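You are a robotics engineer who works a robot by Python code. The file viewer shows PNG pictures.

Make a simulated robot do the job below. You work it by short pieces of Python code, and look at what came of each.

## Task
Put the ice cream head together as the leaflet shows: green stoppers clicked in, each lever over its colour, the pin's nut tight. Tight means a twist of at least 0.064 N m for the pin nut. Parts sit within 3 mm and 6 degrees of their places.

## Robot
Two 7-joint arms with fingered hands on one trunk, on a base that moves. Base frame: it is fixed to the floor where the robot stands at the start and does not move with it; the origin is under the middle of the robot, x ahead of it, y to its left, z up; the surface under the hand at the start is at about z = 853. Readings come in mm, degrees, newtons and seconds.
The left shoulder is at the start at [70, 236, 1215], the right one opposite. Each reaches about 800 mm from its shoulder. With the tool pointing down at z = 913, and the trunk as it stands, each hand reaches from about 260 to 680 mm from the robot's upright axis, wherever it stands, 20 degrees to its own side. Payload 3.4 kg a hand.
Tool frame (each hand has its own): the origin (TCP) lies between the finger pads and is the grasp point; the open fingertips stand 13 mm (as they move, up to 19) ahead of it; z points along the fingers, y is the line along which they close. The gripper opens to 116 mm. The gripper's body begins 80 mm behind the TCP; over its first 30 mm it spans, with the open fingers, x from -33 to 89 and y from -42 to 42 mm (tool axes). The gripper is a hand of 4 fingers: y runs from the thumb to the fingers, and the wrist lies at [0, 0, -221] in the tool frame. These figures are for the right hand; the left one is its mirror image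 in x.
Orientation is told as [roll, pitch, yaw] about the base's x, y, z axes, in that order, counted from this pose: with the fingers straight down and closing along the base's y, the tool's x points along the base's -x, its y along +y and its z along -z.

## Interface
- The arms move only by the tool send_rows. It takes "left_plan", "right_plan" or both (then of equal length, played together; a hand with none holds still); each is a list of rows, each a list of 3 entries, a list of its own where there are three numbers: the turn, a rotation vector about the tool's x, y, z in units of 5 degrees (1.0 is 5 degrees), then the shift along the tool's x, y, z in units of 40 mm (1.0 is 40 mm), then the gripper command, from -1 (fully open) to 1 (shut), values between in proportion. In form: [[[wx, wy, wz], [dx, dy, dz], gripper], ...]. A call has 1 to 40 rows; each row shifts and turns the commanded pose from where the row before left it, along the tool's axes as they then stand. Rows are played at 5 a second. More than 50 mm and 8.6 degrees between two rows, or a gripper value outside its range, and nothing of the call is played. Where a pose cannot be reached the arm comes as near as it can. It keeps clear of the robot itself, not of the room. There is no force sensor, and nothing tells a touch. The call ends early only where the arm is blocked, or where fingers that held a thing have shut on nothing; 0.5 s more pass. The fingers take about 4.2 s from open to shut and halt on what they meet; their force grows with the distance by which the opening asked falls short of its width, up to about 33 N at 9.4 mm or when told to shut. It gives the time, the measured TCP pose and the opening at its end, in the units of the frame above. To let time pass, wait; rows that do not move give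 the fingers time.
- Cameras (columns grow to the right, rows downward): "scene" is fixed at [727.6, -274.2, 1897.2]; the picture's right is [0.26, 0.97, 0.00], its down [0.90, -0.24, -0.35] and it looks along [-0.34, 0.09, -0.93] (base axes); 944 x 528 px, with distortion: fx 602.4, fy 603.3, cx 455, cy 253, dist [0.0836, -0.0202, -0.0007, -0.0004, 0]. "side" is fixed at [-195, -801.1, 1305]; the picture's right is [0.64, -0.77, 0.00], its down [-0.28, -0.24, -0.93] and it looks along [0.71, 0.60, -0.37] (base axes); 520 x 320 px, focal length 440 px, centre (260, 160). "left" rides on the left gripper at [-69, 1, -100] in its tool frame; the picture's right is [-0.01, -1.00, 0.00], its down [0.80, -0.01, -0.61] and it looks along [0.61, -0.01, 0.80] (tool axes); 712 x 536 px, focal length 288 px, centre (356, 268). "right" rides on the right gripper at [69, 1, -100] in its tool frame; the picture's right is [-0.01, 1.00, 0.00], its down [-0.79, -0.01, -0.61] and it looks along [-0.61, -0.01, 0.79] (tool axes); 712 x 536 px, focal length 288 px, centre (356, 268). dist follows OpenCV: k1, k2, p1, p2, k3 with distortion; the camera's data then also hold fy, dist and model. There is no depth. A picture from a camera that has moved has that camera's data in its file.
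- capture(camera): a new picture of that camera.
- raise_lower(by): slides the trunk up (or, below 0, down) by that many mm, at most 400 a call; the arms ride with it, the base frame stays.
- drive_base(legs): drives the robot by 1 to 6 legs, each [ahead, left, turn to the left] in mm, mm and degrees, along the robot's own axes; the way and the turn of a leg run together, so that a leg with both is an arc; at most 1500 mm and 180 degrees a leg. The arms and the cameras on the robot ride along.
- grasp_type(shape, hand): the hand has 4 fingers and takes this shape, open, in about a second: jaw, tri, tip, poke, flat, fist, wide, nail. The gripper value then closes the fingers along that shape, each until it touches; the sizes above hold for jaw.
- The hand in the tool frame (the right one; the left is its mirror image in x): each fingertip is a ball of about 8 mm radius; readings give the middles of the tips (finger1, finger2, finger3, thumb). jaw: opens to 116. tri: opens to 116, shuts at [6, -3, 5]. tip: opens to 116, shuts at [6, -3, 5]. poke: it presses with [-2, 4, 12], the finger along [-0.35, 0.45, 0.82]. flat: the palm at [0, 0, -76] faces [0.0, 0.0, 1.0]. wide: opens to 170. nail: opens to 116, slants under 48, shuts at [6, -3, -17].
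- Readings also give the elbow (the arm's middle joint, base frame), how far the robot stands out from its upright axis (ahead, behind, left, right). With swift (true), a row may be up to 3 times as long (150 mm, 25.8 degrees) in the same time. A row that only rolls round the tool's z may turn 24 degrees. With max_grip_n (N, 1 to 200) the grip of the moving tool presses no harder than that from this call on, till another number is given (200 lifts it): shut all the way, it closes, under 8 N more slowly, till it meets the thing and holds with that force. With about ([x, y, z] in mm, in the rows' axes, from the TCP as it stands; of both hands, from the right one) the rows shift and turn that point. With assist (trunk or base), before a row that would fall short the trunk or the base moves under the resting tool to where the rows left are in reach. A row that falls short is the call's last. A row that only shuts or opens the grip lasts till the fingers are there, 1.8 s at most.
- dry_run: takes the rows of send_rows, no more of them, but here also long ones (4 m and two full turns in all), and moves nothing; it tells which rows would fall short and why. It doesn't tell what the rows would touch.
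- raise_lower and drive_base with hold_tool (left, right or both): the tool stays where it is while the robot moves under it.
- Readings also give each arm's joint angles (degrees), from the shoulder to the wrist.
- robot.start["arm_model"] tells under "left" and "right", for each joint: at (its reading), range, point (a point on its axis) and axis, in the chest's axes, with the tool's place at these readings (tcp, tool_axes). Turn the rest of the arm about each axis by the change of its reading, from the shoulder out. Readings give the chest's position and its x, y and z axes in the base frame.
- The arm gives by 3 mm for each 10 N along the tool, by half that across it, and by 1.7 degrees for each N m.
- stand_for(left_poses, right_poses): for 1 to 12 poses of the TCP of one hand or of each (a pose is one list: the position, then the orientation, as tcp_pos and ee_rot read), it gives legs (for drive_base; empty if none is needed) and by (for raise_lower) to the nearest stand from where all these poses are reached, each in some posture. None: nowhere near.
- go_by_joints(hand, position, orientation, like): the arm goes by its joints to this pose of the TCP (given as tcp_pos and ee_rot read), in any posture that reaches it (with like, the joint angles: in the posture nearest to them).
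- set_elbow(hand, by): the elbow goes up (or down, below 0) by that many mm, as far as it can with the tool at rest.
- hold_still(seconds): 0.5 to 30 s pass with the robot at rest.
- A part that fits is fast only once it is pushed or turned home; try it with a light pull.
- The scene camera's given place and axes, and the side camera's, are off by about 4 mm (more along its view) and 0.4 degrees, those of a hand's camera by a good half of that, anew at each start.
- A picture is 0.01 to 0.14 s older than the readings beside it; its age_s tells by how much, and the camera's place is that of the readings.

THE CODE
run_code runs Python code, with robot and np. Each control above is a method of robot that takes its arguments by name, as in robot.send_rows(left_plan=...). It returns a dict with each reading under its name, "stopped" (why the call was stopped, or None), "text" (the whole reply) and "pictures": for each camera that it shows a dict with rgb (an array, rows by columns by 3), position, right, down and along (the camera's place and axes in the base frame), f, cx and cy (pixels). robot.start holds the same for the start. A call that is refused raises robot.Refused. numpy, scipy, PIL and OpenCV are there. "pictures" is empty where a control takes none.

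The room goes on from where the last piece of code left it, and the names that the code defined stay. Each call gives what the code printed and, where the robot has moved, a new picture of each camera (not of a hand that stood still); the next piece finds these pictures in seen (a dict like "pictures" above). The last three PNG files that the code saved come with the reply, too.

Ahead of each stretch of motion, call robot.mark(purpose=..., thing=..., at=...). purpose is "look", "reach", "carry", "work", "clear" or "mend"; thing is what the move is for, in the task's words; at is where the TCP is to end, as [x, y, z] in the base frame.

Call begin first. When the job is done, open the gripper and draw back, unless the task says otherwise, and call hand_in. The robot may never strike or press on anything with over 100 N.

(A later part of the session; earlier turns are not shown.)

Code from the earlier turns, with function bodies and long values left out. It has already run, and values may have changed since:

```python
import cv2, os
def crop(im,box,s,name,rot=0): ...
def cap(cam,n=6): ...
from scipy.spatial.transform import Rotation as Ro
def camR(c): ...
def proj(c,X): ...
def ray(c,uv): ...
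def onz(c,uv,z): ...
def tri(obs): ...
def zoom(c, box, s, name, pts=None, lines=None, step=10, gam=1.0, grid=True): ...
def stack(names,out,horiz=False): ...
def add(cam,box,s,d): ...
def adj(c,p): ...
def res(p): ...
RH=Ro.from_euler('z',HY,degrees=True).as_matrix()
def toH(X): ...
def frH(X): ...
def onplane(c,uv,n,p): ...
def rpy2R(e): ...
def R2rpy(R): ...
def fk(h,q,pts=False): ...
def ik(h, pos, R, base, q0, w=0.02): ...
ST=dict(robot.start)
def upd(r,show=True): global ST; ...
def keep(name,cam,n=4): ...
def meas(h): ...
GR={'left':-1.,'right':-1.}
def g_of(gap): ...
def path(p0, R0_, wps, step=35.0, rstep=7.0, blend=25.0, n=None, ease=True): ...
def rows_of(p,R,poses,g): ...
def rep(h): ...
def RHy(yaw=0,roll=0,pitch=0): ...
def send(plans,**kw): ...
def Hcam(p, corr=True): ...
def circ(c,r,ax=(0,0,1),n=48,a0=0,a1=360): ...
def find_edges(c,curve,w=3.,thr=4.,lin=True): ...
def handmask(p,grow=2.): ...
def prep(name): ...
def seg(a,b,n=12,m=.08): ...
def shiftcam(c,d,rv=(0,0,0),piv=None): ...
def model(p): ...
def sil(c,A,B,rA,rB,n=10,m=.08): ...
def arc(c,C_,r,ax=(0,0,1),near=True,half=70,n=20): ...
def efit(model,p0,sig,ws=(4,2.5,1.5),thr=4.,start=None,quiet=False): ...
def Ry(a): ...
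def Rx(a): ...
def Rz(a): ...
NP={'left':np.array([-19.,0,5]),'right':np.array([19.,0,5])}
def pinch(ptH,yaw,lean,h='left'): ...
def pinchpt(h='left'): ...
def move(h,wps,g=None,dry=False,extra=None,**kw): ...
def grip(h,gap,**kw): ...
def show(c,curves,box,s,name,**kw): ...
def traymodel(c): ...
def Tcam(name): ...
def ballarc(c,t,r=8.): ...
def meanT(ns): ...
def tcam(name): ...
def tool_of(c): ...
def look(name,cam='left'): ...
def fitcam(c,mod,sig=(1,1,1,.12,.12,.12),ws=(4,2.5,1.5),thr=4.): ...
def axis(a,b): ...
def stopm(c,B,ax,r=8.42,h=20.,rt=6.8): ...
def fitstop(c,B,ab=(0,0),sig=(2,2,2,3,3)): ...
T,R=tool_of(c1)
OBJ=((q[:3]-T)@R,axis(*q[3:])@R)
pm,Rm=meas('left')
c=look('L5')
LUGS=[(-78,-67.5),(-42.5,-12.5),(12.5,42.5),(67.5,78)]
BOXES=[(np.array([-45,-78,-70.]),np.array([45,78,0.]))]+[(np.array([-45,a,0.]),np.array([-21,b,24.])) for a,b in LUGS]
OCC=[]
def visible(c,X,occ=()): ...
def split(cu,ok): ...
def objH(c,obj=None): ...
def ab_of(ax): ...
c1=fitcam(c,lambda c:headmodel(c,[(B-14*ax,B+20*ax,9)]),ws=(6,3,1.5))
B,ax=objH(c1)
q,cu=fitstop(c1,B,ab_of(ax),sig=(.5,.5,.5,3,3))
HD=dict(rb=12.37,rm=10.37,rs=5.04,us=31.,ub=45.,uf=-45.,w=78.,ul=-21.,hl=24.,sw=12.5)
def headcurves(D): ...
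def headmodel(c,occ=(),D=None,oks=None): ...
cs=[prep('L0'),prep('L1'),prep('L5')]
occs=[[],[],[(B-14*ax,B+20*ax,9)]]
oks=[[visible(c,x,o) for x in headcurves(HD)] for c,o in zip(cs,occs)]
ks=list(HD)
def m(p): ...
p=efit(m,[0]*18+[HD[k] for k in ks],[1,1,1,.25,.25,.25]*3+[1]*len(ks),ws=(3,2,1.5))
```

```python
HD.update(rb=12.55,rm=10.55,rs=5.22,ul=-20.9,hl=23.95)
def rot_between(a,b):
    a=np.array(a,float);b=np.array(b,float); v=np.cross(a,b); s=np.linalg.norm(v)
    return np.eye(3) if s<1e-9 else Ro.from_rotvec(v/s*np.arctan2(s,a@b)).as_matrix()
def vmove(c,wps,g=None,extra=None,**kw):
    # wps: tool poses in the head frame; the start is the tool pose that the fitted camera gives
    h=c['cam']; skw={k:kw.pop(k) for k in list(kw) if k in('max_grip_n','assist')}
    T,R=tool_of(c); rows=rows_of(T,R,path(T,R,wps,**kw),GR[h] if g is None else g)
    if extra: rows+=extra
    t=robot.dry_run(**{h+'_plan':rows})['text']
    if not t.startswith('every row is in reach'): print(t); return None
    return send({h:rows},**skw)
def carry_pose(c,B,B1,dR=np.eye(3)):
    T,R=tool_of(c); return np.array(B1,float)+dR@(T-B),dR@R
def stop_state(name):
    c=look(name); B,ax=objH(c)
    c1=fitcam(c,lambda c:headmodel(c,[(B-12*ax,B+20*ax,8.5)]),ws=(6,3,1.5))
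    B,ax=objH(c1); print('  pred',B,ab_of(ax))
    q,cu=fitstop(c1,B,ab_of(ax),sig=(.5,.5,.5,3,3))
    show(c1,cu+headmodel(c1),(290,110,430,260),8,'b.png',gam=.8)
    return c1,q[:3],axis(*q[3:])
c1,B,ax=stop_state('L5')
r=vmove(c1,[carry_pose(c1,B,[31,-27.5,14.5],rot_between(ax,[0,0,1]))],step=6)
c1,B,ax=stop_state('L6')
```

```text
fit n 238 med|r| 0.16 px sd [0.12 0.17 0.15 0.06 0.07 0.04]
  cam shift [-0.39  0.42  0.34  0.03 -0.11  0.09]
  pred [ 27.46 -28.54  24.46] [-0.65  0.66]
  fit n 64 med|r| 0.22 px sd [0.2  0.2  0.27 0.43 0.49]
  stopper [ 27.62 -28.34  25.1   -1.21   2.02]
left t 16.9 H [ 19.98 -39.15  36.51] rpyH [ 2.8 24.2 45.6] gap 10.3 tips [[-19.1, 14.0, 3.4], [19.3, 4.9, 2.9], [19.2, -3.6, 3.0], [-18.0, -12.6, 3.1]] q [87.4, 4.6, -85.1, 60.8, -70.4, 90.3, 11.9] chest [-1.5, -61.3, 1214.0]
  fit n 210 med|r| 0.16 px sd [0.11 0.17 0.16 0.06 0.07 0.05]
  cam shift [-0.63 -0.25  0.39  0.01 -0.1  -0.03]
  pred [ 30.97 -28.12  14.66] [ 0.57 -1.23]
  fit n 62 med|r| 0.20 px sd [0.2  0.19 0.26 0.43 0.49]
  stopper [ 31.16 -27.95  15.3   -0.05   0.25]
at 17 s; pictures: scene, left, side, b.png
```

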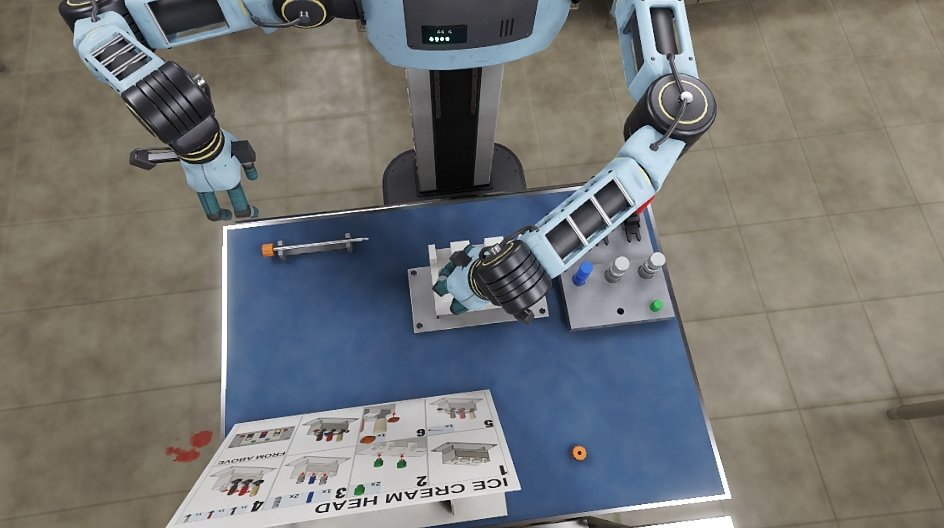

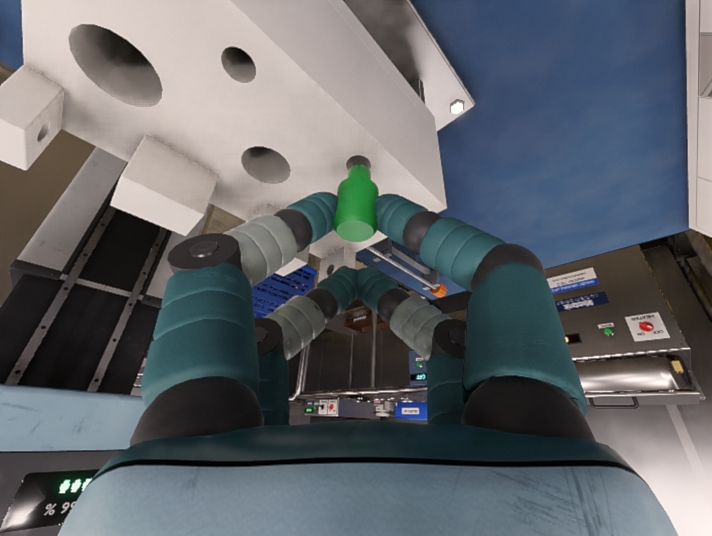

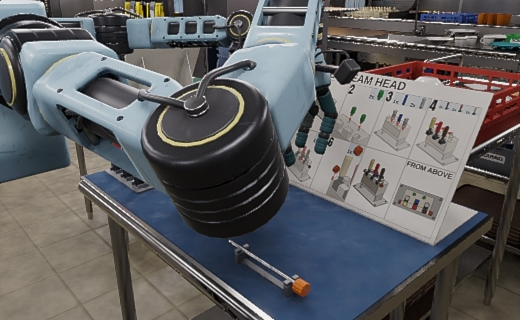

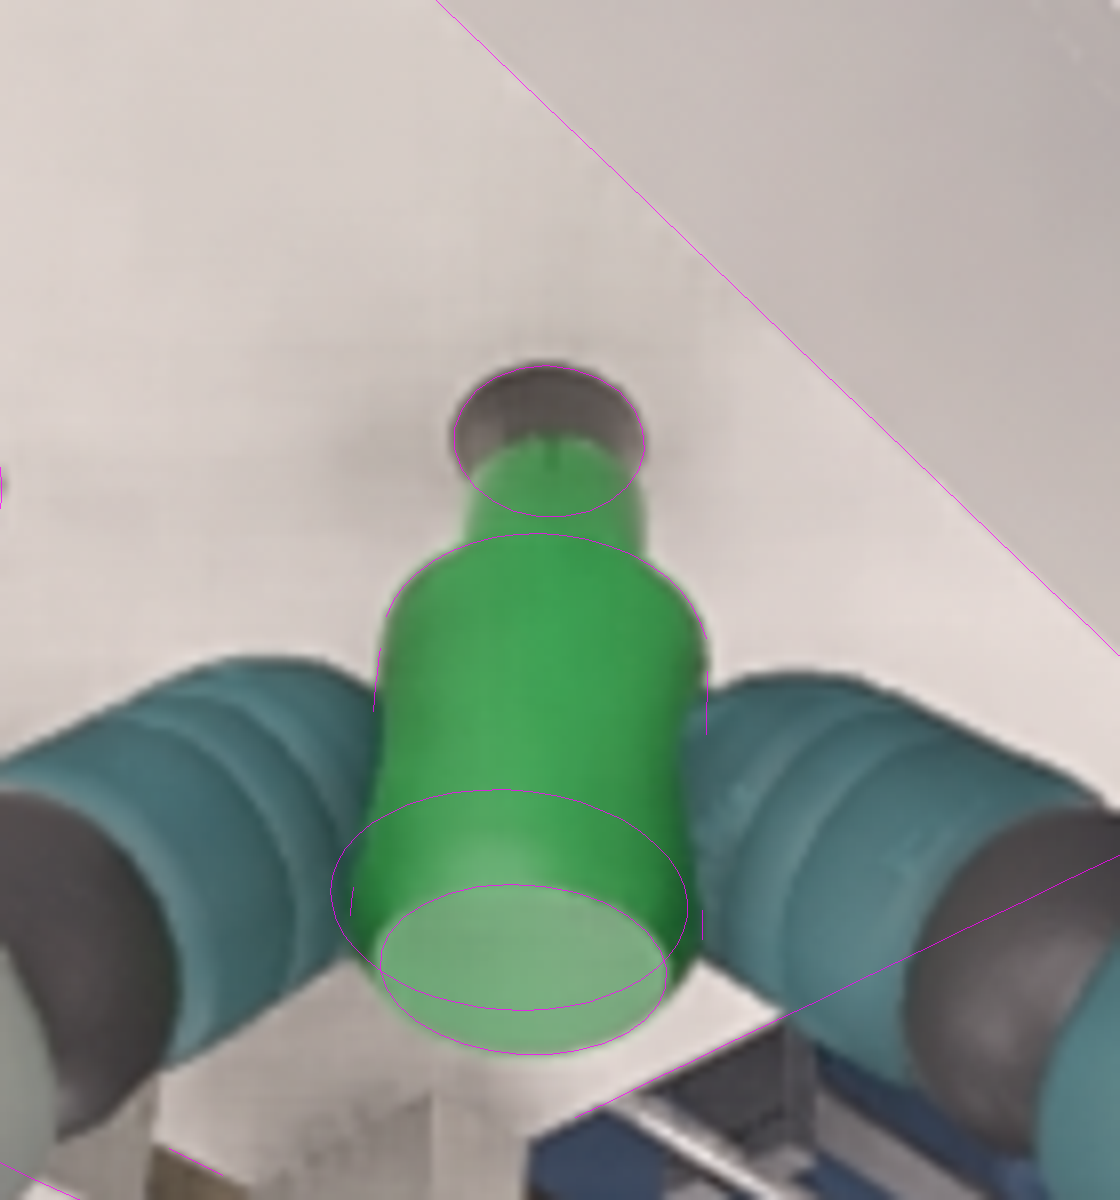

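```python
robot.mark(purpose='work',thing='green stopper',at=pinch([31,-27.5,9],45,25)[0].tolist())
r=vmove(c1,[carry_pose(c1,B,[31,-27.5,12]),carry_pose(c1,B,[31,-27.5,-5])],step=5,blend=1)
c1,B,ax=stop_state('L7')
```

```text
left t 18.3 H [ 21.48 -39.04  21.51] rpyH [ 2.5 24.  45.6] gap 10.4 tips [[-19.1, 14.0, 3.4], [19.3, 4.9, 2.9], [19.2, -3.6, 3.0], [-18.0, -12.6, 3.1]] q [86.0, 4.4, -85.9, 60.4, -71.3, 88.9, 11.2] chest [-3.5, -60.8, 1212.9]
  fit n 186 med|r| 0.17 px sd [0.09 0.16 0.16 0.05 0.07 0.05]
  cam shift [ 1.15  1.48  0.6  -0.03 -0.05  0.04]
  pred [ 30.77 -27.83  -0.72] [ 0.31 -1.22]
  fit n 66 med|r| 0.23 px sd [0.2  0.2  0.3  0.44 0.5 ]
  stopper [ 30.73 -27.74  -0.07   0.54   0.35]
at 18 s; pictures: scene, left, side, b.png
```

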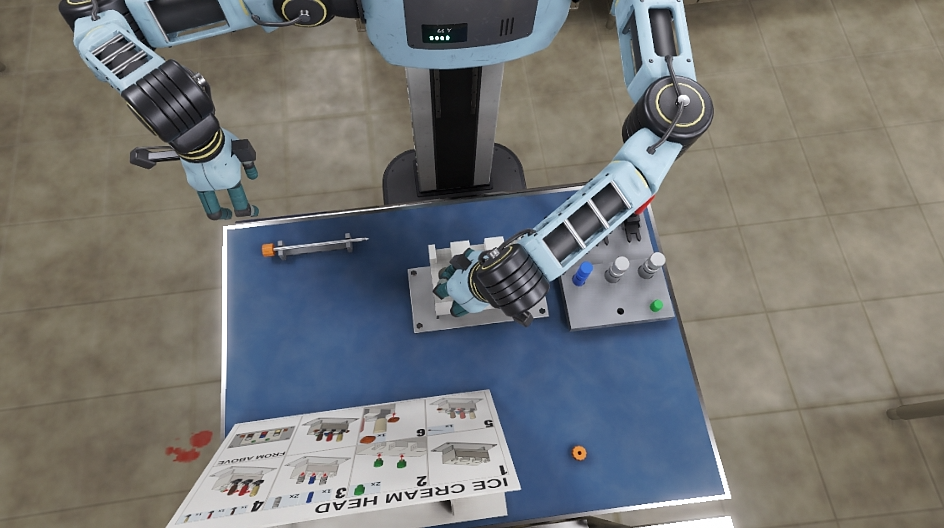

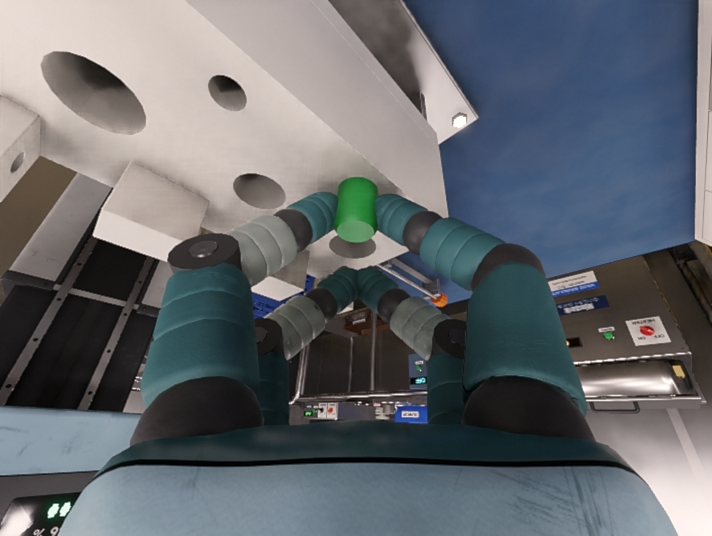

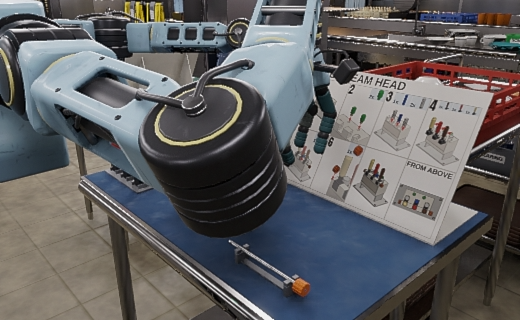

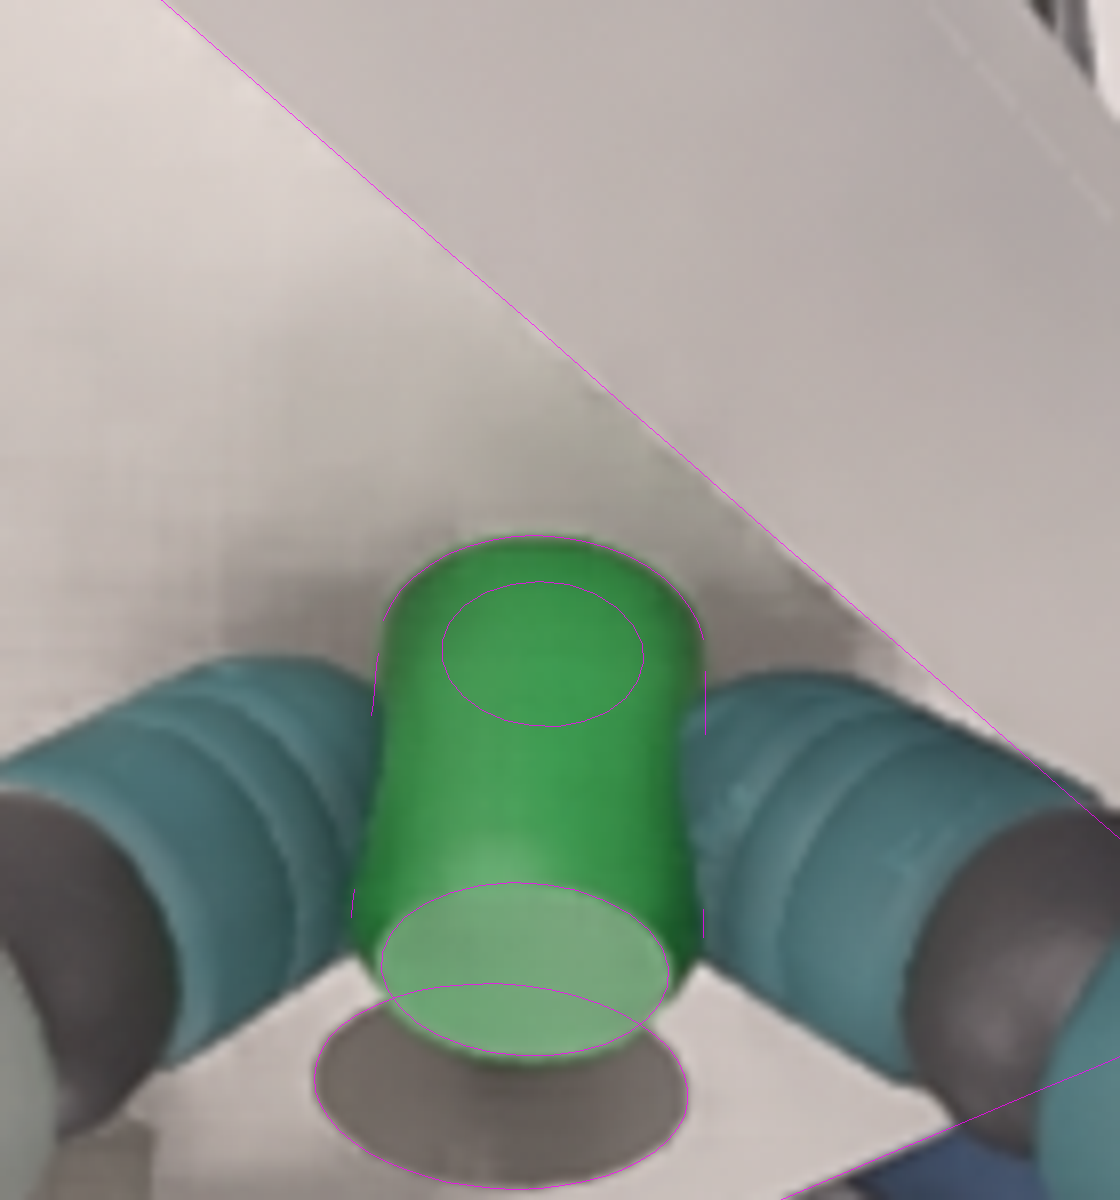

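```python
def rel(h,dH,n=1,g=None,**kw):
    p,R=meas(h); d=R.T@RH@np.array(dH,float)/40/n
    return send({h:[[[0,0,0],d.tolist(),GR[h] if g is None else g] for i in range(n)]},**kw)
T7=tool_of(c1)[0]
r=rel('left',[0,0,2],2,max_grip_n=2)
c1,B,ax=stop_state('L8'); print(tool_of(c1)[0]-T7)
```

```text
left t 19.3 H [ 21.75 -38.8   22.01] rpyH [ 2.3 23.9 45.7] gap 10.1 tips [[-18.6, 15.3, 4.0], [18.6, 6.7, 4.0], [18.6, -5.4, 4.1], [-18.0, -13.1, 3.3]] q [86.1, 4.6, -85.9, 60.7, -71.4, 88.8, 11.3] chest [-3.2, -60.9, 1212.6]
  fit n 193 med|r| 0.16 px sd [0.09 0.16 0.16 0.05 0.07 0.05]
  cam shift [ 0.85 -0.58  0.25  0.02 -0.04  0.04]
  pred [ 31.12 -27.58  -0.23] [ 0.18 -1.23]
  fit n 68 med|r| 0.20 px sd [0.19 0.18 0.26 0.4  0.47]
  stopper [ 31.03 -27.41   0.43   0.98   0.62]
[0.31 0.24 0.47]
at 19 s; pictures: scene, side, b.png
```

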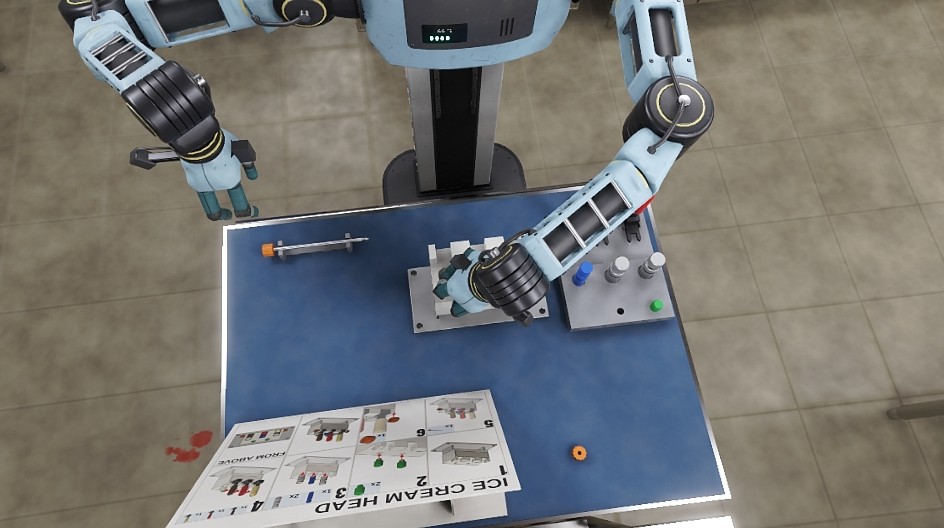

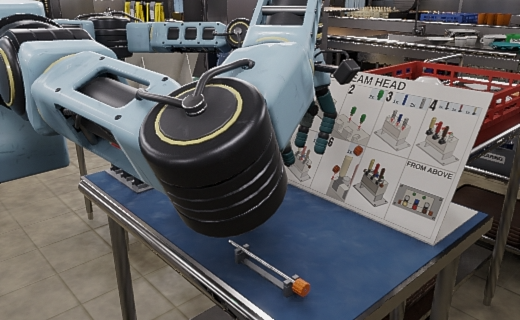

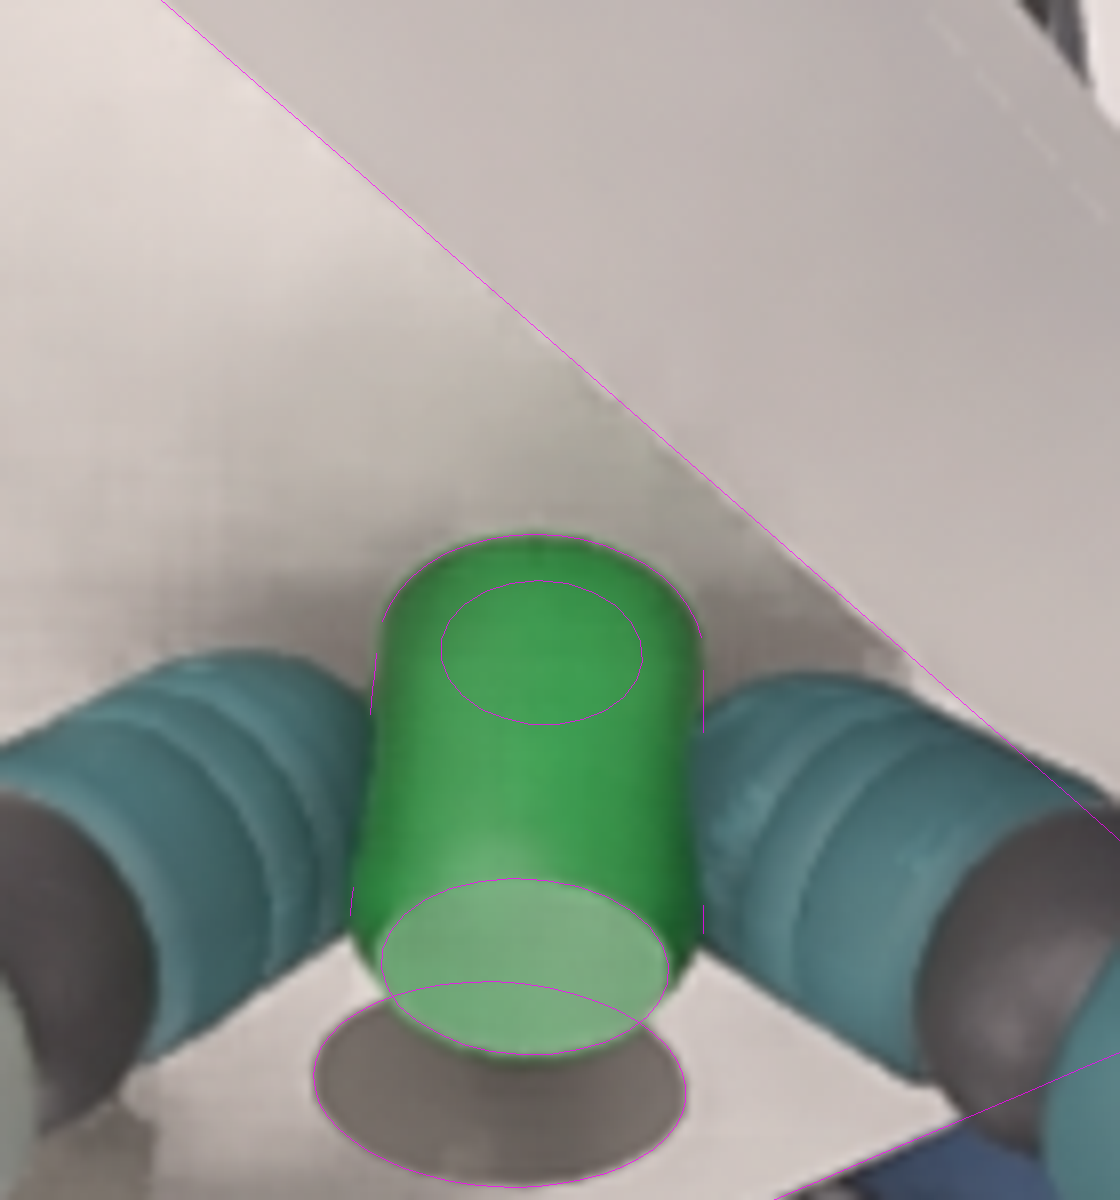

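```python
r=rel('left',[0,0,6],3)
c=look('L9'); c1=fitcam(c,lambda c:headmodel(c,[([31,-27.5,0],[31,-27.5,24],8.5)]),ws=(6,3,1.5)); print(tool_of(c1)[0]-T7)
q,cu=fitstop(c1,[31,-27.5,0.3],sig=(.3,.3,3,2,2)); show(c1,cu,(290,110,430,260),6,'b.png',gam=.8)
```

```text
left t 20.2 H [ 22.57 -38.89  23.11] rpyH [ 2.7 24.1 45.7] gap 8.0 tips [[-19.5, 16.0, 5.2], [18.6, 6.7, 4.0], [18.0, -6.3, 3.4], [-17.8, -14.2, 4.8]] q [86.3, 4.4, -85.8, 60.4, -71.2, 89.2, 11.3] chest [-2.2, -62.5, 1214.5]
  fit n 185 med|r| 0.16 px sd [0.1  0.16 0.16 0.05 0.07 0.05]
  cam shift [-0.14  0.8   0.18 -0.03 -0.11  0.11]
[ 0.9  -0.05  1.96]
  fit n 66 med|r| 0.22 px sd [0.17 0.17 0.26 0.44 0.46]
  stopper [ 31.11 -27.43   0.51   0.91   1.1 ]
at 20 s; pictures: scene, side, b.png
```

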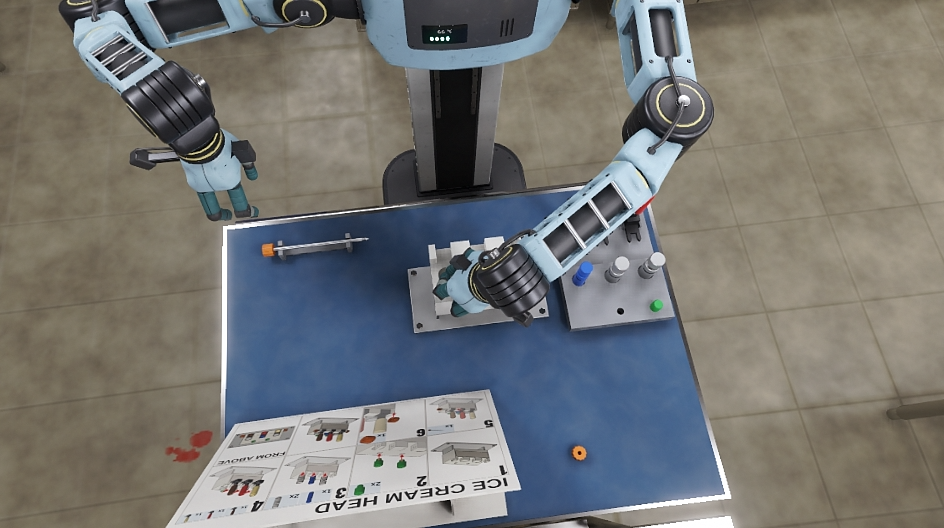

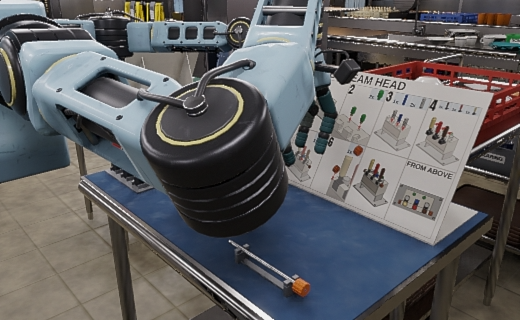

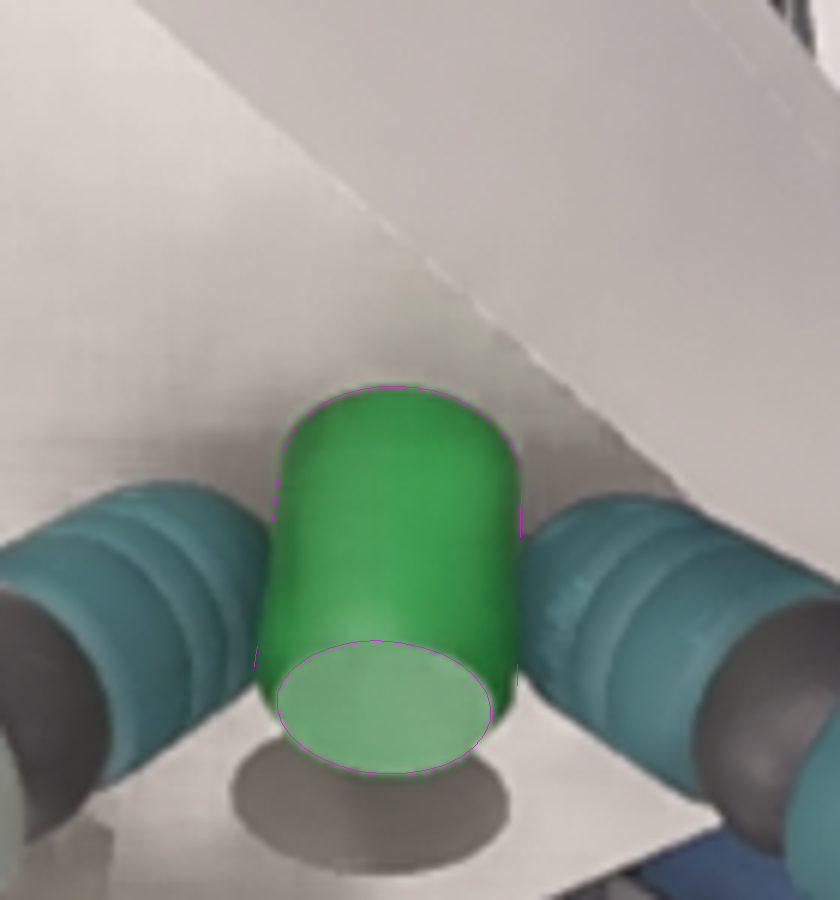

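```python
OCC.append(([31,-27.5,0],[31,-27.5,20],8.5))
robot.mark(purpose='clear',thing='green stopper',at=pinch([31,-27.5,45],45,25)[0].tolist())
r=grip('left',32)
robot.mark(purpose='reach',thing='second green stopper',at=pinch([70,300,-91],15,25)[0].tolist())
def pinchH(pt,yaw,lean,h='left'):
    p,R=pinch(pt,yaw,lean,h); return toH(p),RH.T@R
c=look('L10'); c1=fitcam(c,headmodel,ws=(6,3,1.5)); print(tool_of(c1)[0]-T7)
q,cu=fitstop(c1,[31,-27.5,0.3],sig=(.3,.3,3,2,2))
T,R=tool_of(c1)
r=vmove(c1,[(T+[0,0,35],R),pinchH([60,170,50],30,25),pinchH([71,300,-35],15,25),pinchH([70,299.7,-90.5],15,25)],step=32,max_grip_n=200)
c=look('L11'); c1=fitcam(c,traymodel,ws=(6,3,1.5)); q,cu=fitstop(c1,[70,299.7,-102.2],sig=(2,2,.3,1,1))
T,R=tool_of(c1); print('pinch',T+R@NP['left'])
```

```text
left t 21.3 H [ 21.56 -40.34  24.61] rpyH [ 2.6 24.2 45.7] gap 32.0 tips [[-19.2, 25.2, 4.2], [18.6, 22.8, 4.3], [20.1, -22.7, 5.7], [-18.3, -23.8, 4.8]] q [86.3, 4.4, -85.7, 60.4, -71.1, 89.2, 11.3] chest [-1.9, -62.9, 1214.6]
  fit n 219 med|r| 0.18 px sd [0.09 0.16 0.16 0.05 0.07 0.05]
  cam shift [-0.15  0.48  1.16 -0.05 -0.09  0.08]
[ 1.   -0.92  2.82]
  fit n 65 med|r| 0.15 px sd [0.17 0.16 0.25 0.44 0.5 ]
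  stopper [ 31.08 -27.39   0.49   1.     0.6 ]
left t 25.8 H [ 53.5  297.52 -77.39] rpyH [ 0.2 25.3 15.4] gap 32.0 tips [[-19.2, 25.2, 4.2], [19.2, 24.0, 3.5], [19.2, -23.9, 4.3], [-18.3, -23.8, 4.8]] q [77.3, 36.3, -89.4, 56.6, -80.1, 99.1, -54.0] chest [-2.0, -61.1, 1215.1]
  fit n 92 med|r| 0.12 px sd [0.26 0.23 0.28 0.09 0.1  0.06]
  cam shift [-0.11  0.54  0.84 -0.02  0.01  0.01]
  fit n 65 med|r| 0.12 px sd [0.22 0.1  0.21 0.4  0.36]
  stopper [  69.89  299.88 -102.22    0.39   -0.02]
pinch [ 67.65 301.01 -90.91]
at 26 s; pictures: scene, left, side
```

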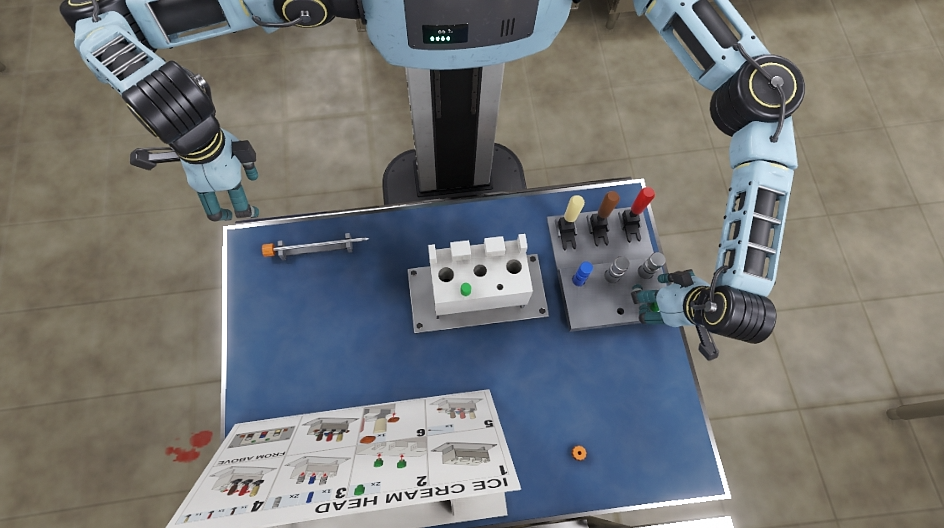

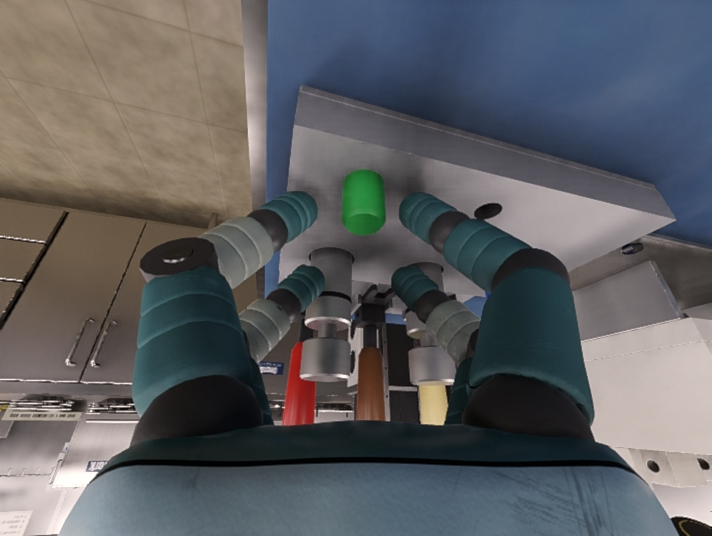

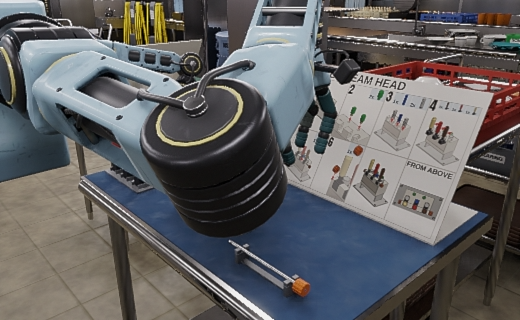

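```python
def centre_and_grip(c,pt,gap=0,**kw):
    h=c['cam']; T,R=tool_of(c); d=np.array(pt)-(T+R@NP[h])
    return send({h:[[[0,0,0],(R.T@d/40).tolist(),GR[h]],[[0,0,0],[0,0,0],g_of(gap)]]},**kw)
r=centre_and_grip(c1,[69.9,299.9,-91.3])
c=look('L12'); c1=fitcam(c,traymodel); q,cu=fitstop(c1,[70,299.8,-102.2],sig=(2,2,.3,3,3))
T,R=tool_of(c1); OBJ=((q[:3]-T)@R,axis(*q[3:])@R); print(OBJ)
assert 8<ST['left_finger_gap']<18
def obj_pose(B1,yaw,lean,obj=None,ax1=(0,0,1)):
    o=OBJ if obj is None else obj; R=RH.T@pinch([0,0,0],yaw,lean)[1]; R=rot_between(R@o[1],ax1)@R
    return np.array(B1,float)-R@o[0],R
robot.mark(purpose='carry',thing='second green stopper',at=pinch([31,27.5,11],45,25)[0].tolist())
r=vmove(c1,[(T+[0,0,35],R),obj_pose([66,260,25],20,25),obj_pose([36,50,42],45,25),obj_pose([31.5,27.5,17],45,25)],step=30,blend=20)
c1,B,ax=stop_state('L13')
```

```text
left t 27.8 H [ 56.06 297.26 -78.49] rpyH [ 0.2 25.2 15.4] gap 9.4 tips [[-18.8, 13.7, 3.9], [19.3, 5.1, 3.8], [19.2, -4.2, 4.0], [-18.0, -11.6, 3.2]] q [77.3, 35.7, -89.4, 55.6, -80.1, 99.1, -54.3] chest [-2.0, -61.0, 1215.1]
  fit n 93 med|r| 0.15 px sd [0.26 0.24 0.28 0.09 0.1  0.07]
  cam shift [ 0.6   0.15  0.6   0.   -0.06  0.03]
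  fit n 65 med|r| 0.32 px sd [0.27 0.11 0.26 0.52 0.45]
  stopper [  69.    301.01 -101.83    0.11    2.55]
(array([-22.89,   0.75,  14.49]), array([ 0.41,  0.04, -0.91]))
left t 32.0 H [21.26 16.34 41.11] rpyH [ 2.9 24.4 46.1] gap 9.6 tips [[-18.8, 13.7, 3.9], [19.3, 5.1, 3.8], [19.2, -4.2, 4.0], [-17.7, -11.5, 3.0]] q [88.8, 15.5, -87.2, 70.3, -67.6, 89.8, 11.0] chest [-1.1, -62.3, 1216.0]
  fit n 148 med|r| 0.12 px sd [0.16 0.16 0.23 0.06 0.09 0.05]
  cam shift [-0.36  0.6   0.23  0.02  0.    0.1 ]
  pred [31.38 27.41 17.93] [-0.11  0.01]
  fit n 63 med|r| 0.25 px sd [0.22 0.2  0.32 0.46 0.51]
  stopper [31.7  27.59 18.59 -0.51  1.47]
at 32 s; pictures: scene, left, side, b.png
```

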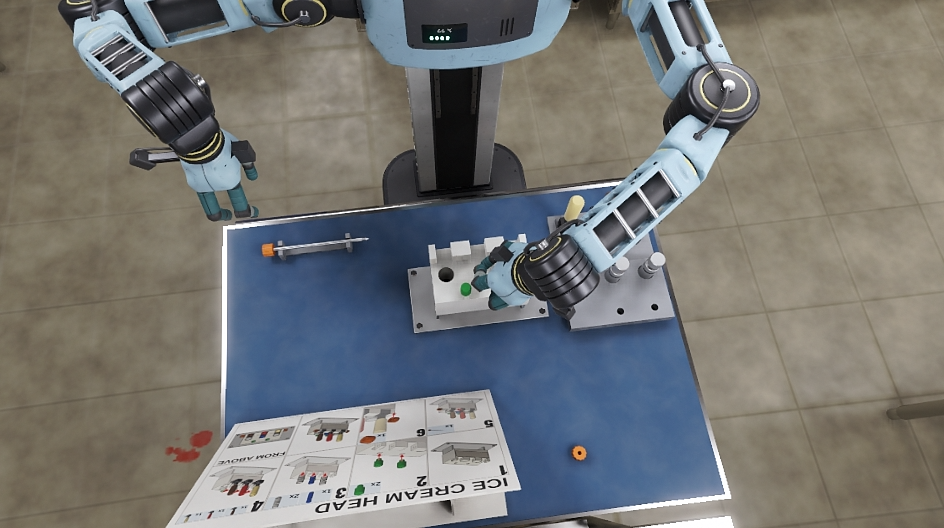

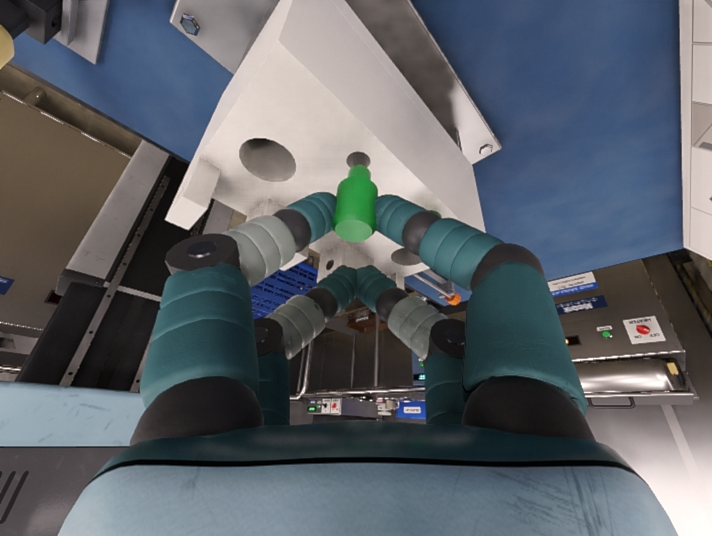

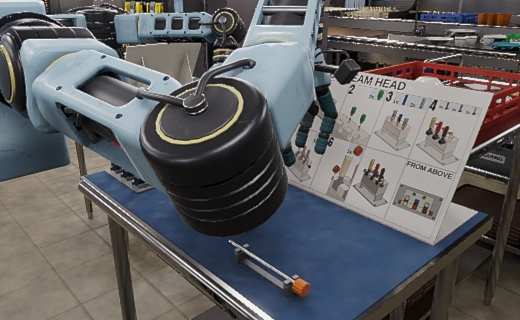

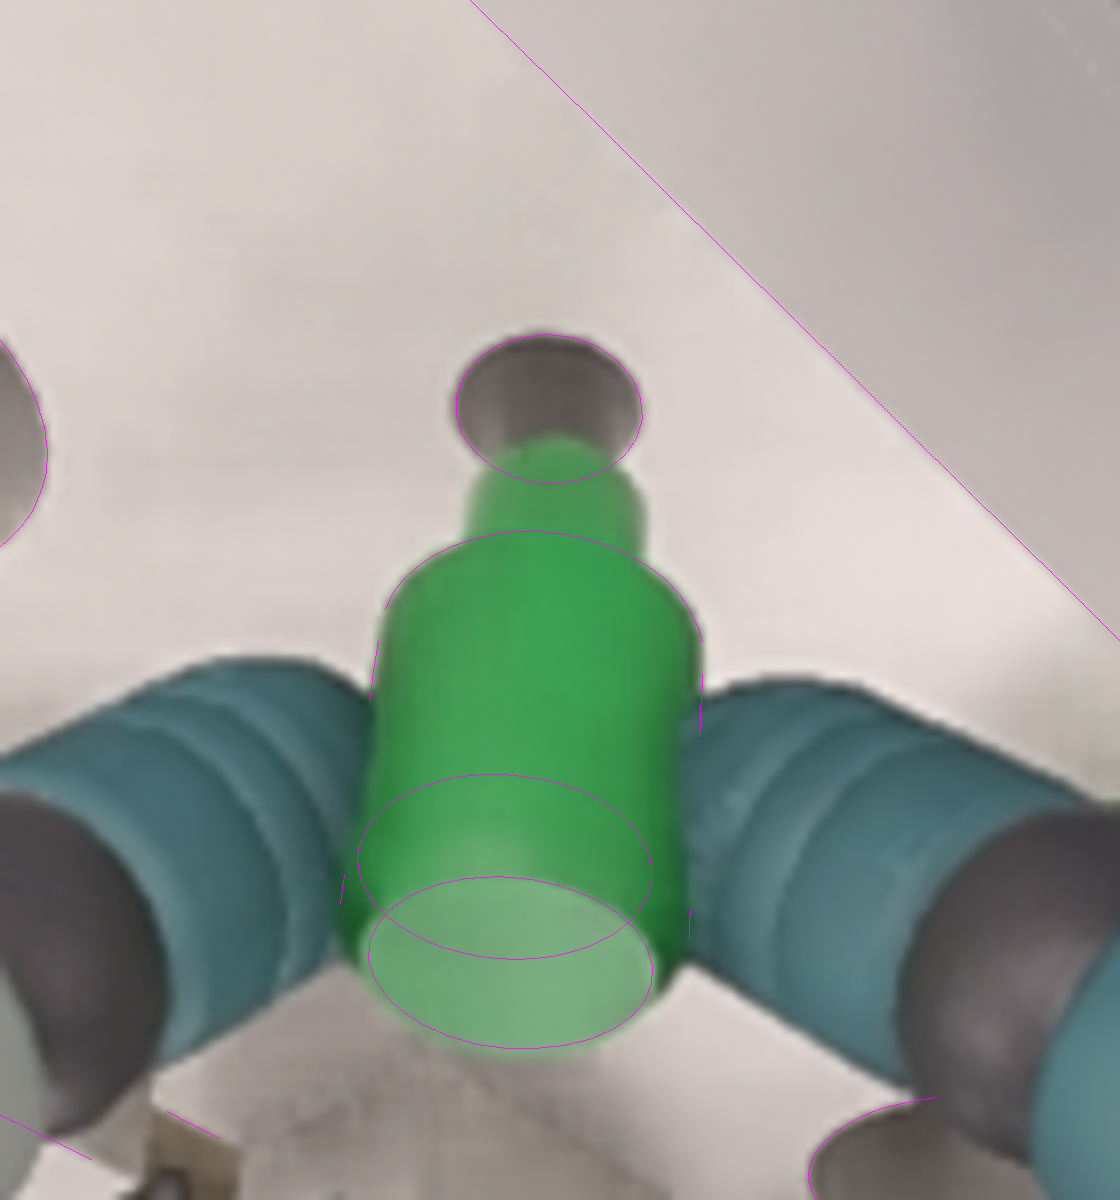

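```python
robot.mark(purpose='work',thing='second green stopper',at=pinch([31,27.5,9],45,25)[0].tolist())
dR=rot_between(ax,axis(.3,.3))
r=vmove(c1,[carry_pose(c1,B,[31,27.5,13.5],dR),carry_pose(c1,B,[31,27.5,-5],dR)],step=5,blend=1)
c1,B,ax=stop_state('L14'); T7=tool_of(c1)[0]
```

```text
left t 33.8 H [20.76 14.15 21.71] rpyH [ 3.8 24.  46.6] gap 9.7 tips [[-18.7, 14.9, 4.0], [19.3, 5.1, 3.8], [19.2, -4.2, 4.0], [-18.7, -10.6, 2.2]] q [87.1, 14.4, -88.4, 68.9, -68.7, 88.9, 10.2] chest [-2.0, -61.1, 1216.8]
  fit n 156 med|r| 0.16 px sd [0.14 0.14 0.21 0.05 0.09 0.05]
  cam shift [ 0.31 -0.06  0.94 -0.01  0.04  0.08]
  pred [30.27 26.71 -1.59] [ 0.34 -0.8 ]
  fit n 65 med|r| 0.25 px sd [0.22 0.21 0.34 0.49 0.58]
  stopper [30.19 26.84 -1.01 -0.02 -0.01]
at 34 s; pictures: scene, left, side, b.png
```

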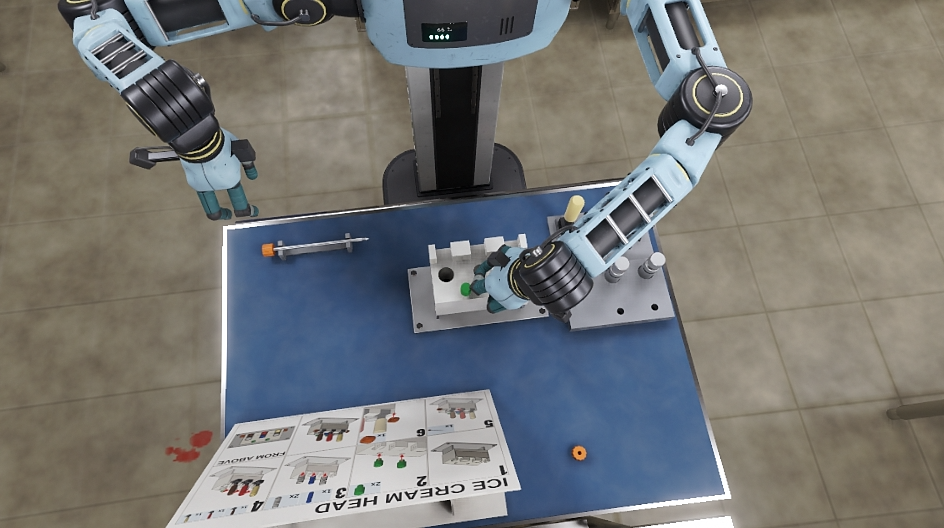

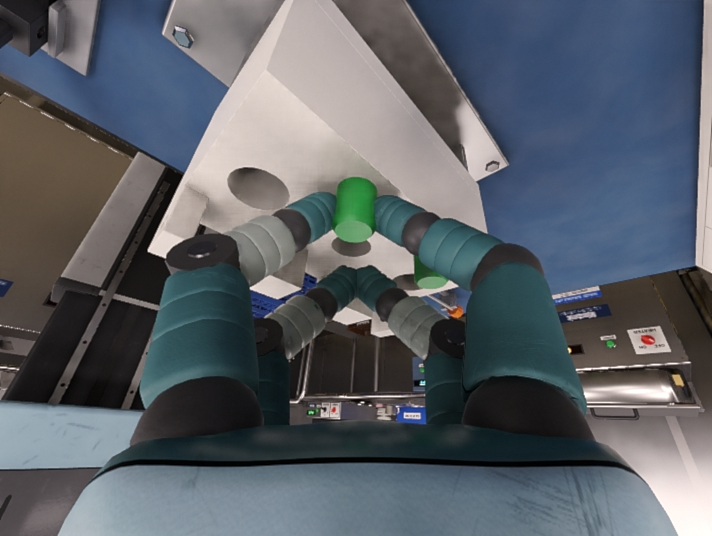

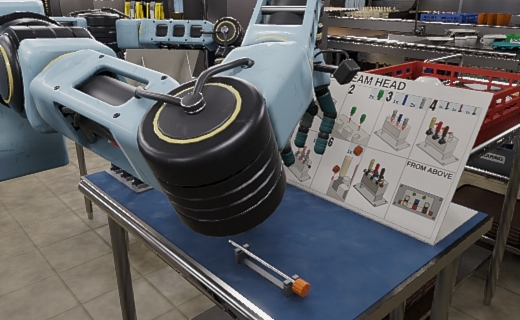

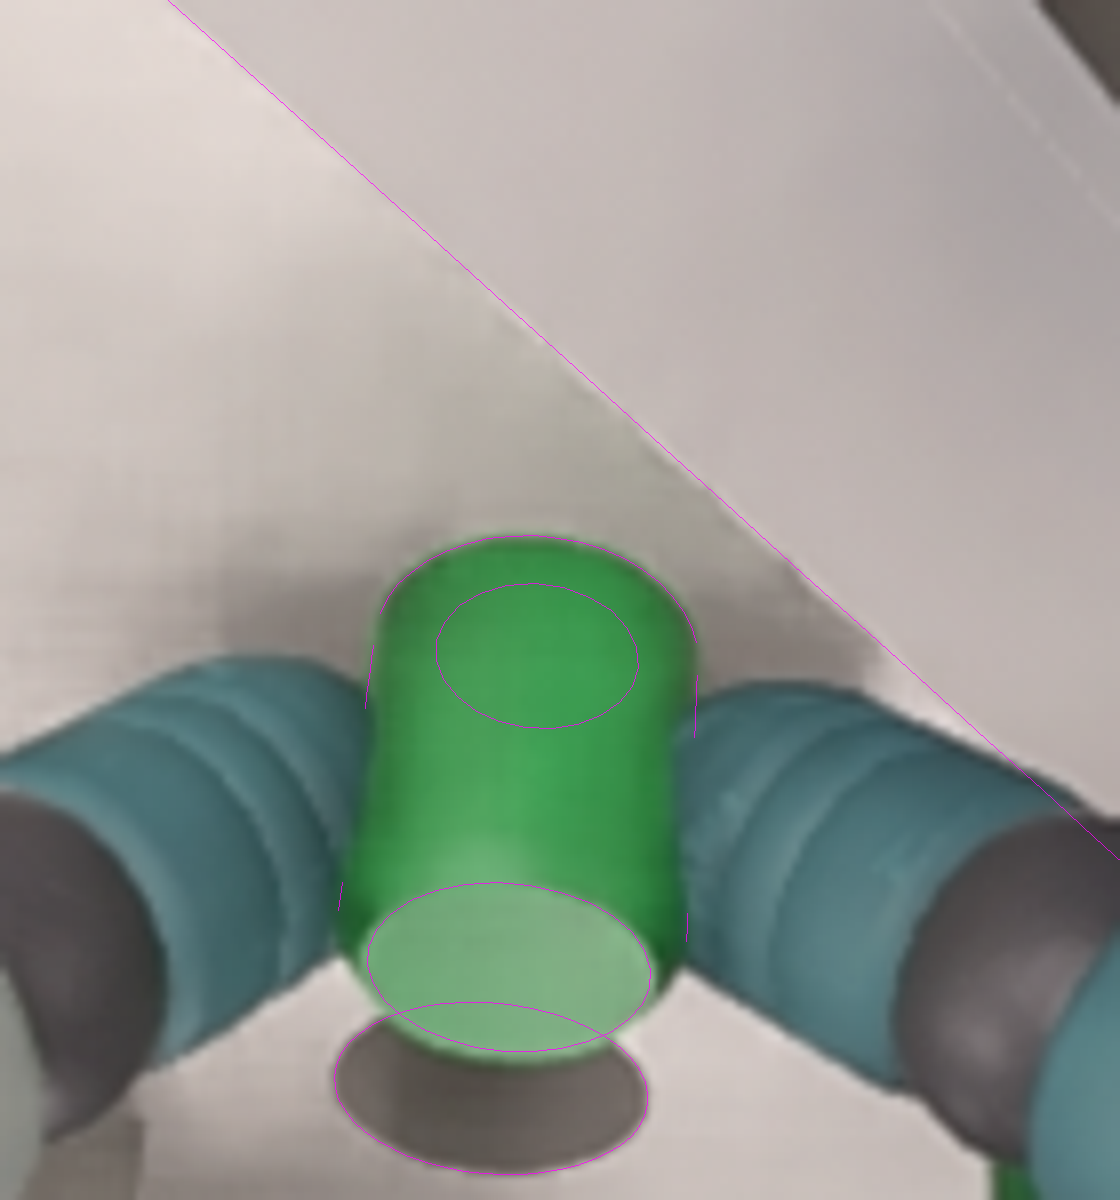

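```python
r=rel('left',[0,0,8.5],5,max_grip_n=2)
c=look('L15'); c1=fitcam(c,lambda c:headmodel(c,[([31,27.5,0],[31,27.5,24],8.5)]),ws=(6,3,1.5)); print(tool_of(c1)[0]-T7)
q,cu=fitstop(c1,[31,27.5,0.3],sig=(.3,.3,3,2,2)); show(c1,cu,(290,110,430,260),6,'b.png',gam=.8)
# piston sizes from the two close tray views
cA=fitcam(prep('L3'),traymodel); cB=fitcam(prep('L11'),traymodel)
def capm(c,x,y,r,zt,zb): return sil(c,[x,y,zb],[x,y,zt-2],r,r,10)+[arc(c,[x,y,zb],r,half=70)]
def m(p):
    o=[(cA,cu) for cu in capm(cA,p[0],p[1],p[6],-34.5,p[8])+capm(cA,p[2],p[3],p[7],-34.5,p[8])]
    return o+[(cB,cu) for cu in capm(cB,p[2],p[3],p[7],-34.5,p[8])+capm(cB,p[4],p[5],p[7],-34.5,p[8])]
p=efit(m,[5,180,5,240,5,300,10,12,-52.3],[.5]*6+[2]*3); print(p)
show(cB,[cu for c_,cu in m(p) if c_ is cB],(290,240,470,400),7,'a.png',gam=.7)
```

```text
left t 35.4 H [21.29 15.44 23.71] rpyH [ 4.3 24.3 46.8] gap 6.6 tips [[-19.6, 16.3, 5.4], [19.2, 7.7, 4.7], [19.1, -5.3, 5.2], [-18.4, -13.5, 4.5]] q [87.4, 14.3, -88.2, 68.8, -68.2, 89.6, 10.5] chest [-0.9, -61.9, 1215.6]
  fit n 132 med|r| 0.18 px sd [0.16 0.15 0.24 0.06 0.09 0.06]
  cam shift [ 0.85 -0.28  0.47 -0.07 -0.01  0.08]
[0.33 0.22 3.  ]
  fit n 68 med|r| 0.22 px sd [0.18 0.16 0.25 0.42 0.45]
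  stopper [31.09 27.63  0.42  1.14  0.6 ]
  fit n 93 med|r| 0.14 px sd [0.15 0.36 0.16 0.09 0.09 0.07]
  cam shift [ 0.53 -0.33  0.73 -0.06 -0.07  0.04]
  fit n 92 med|r| 0.12 px sd [0.26 0.23 0.28 0.09 0.1  0.06]
  cam shift [-0.11  0.54  0.84 -0.02  0.01  0.01]
  fit n 131 med|r| 0.20 px sd [0.37 0.43 0.3  0.1  0.36 0.1  0.38 0.05 0.08]
[  5.4  179.7    4.86 239.72   4.63 299.79  10.48  12.51 -51.49]
at 35 s; pictures: scene, left, side, b.png, a.png
```

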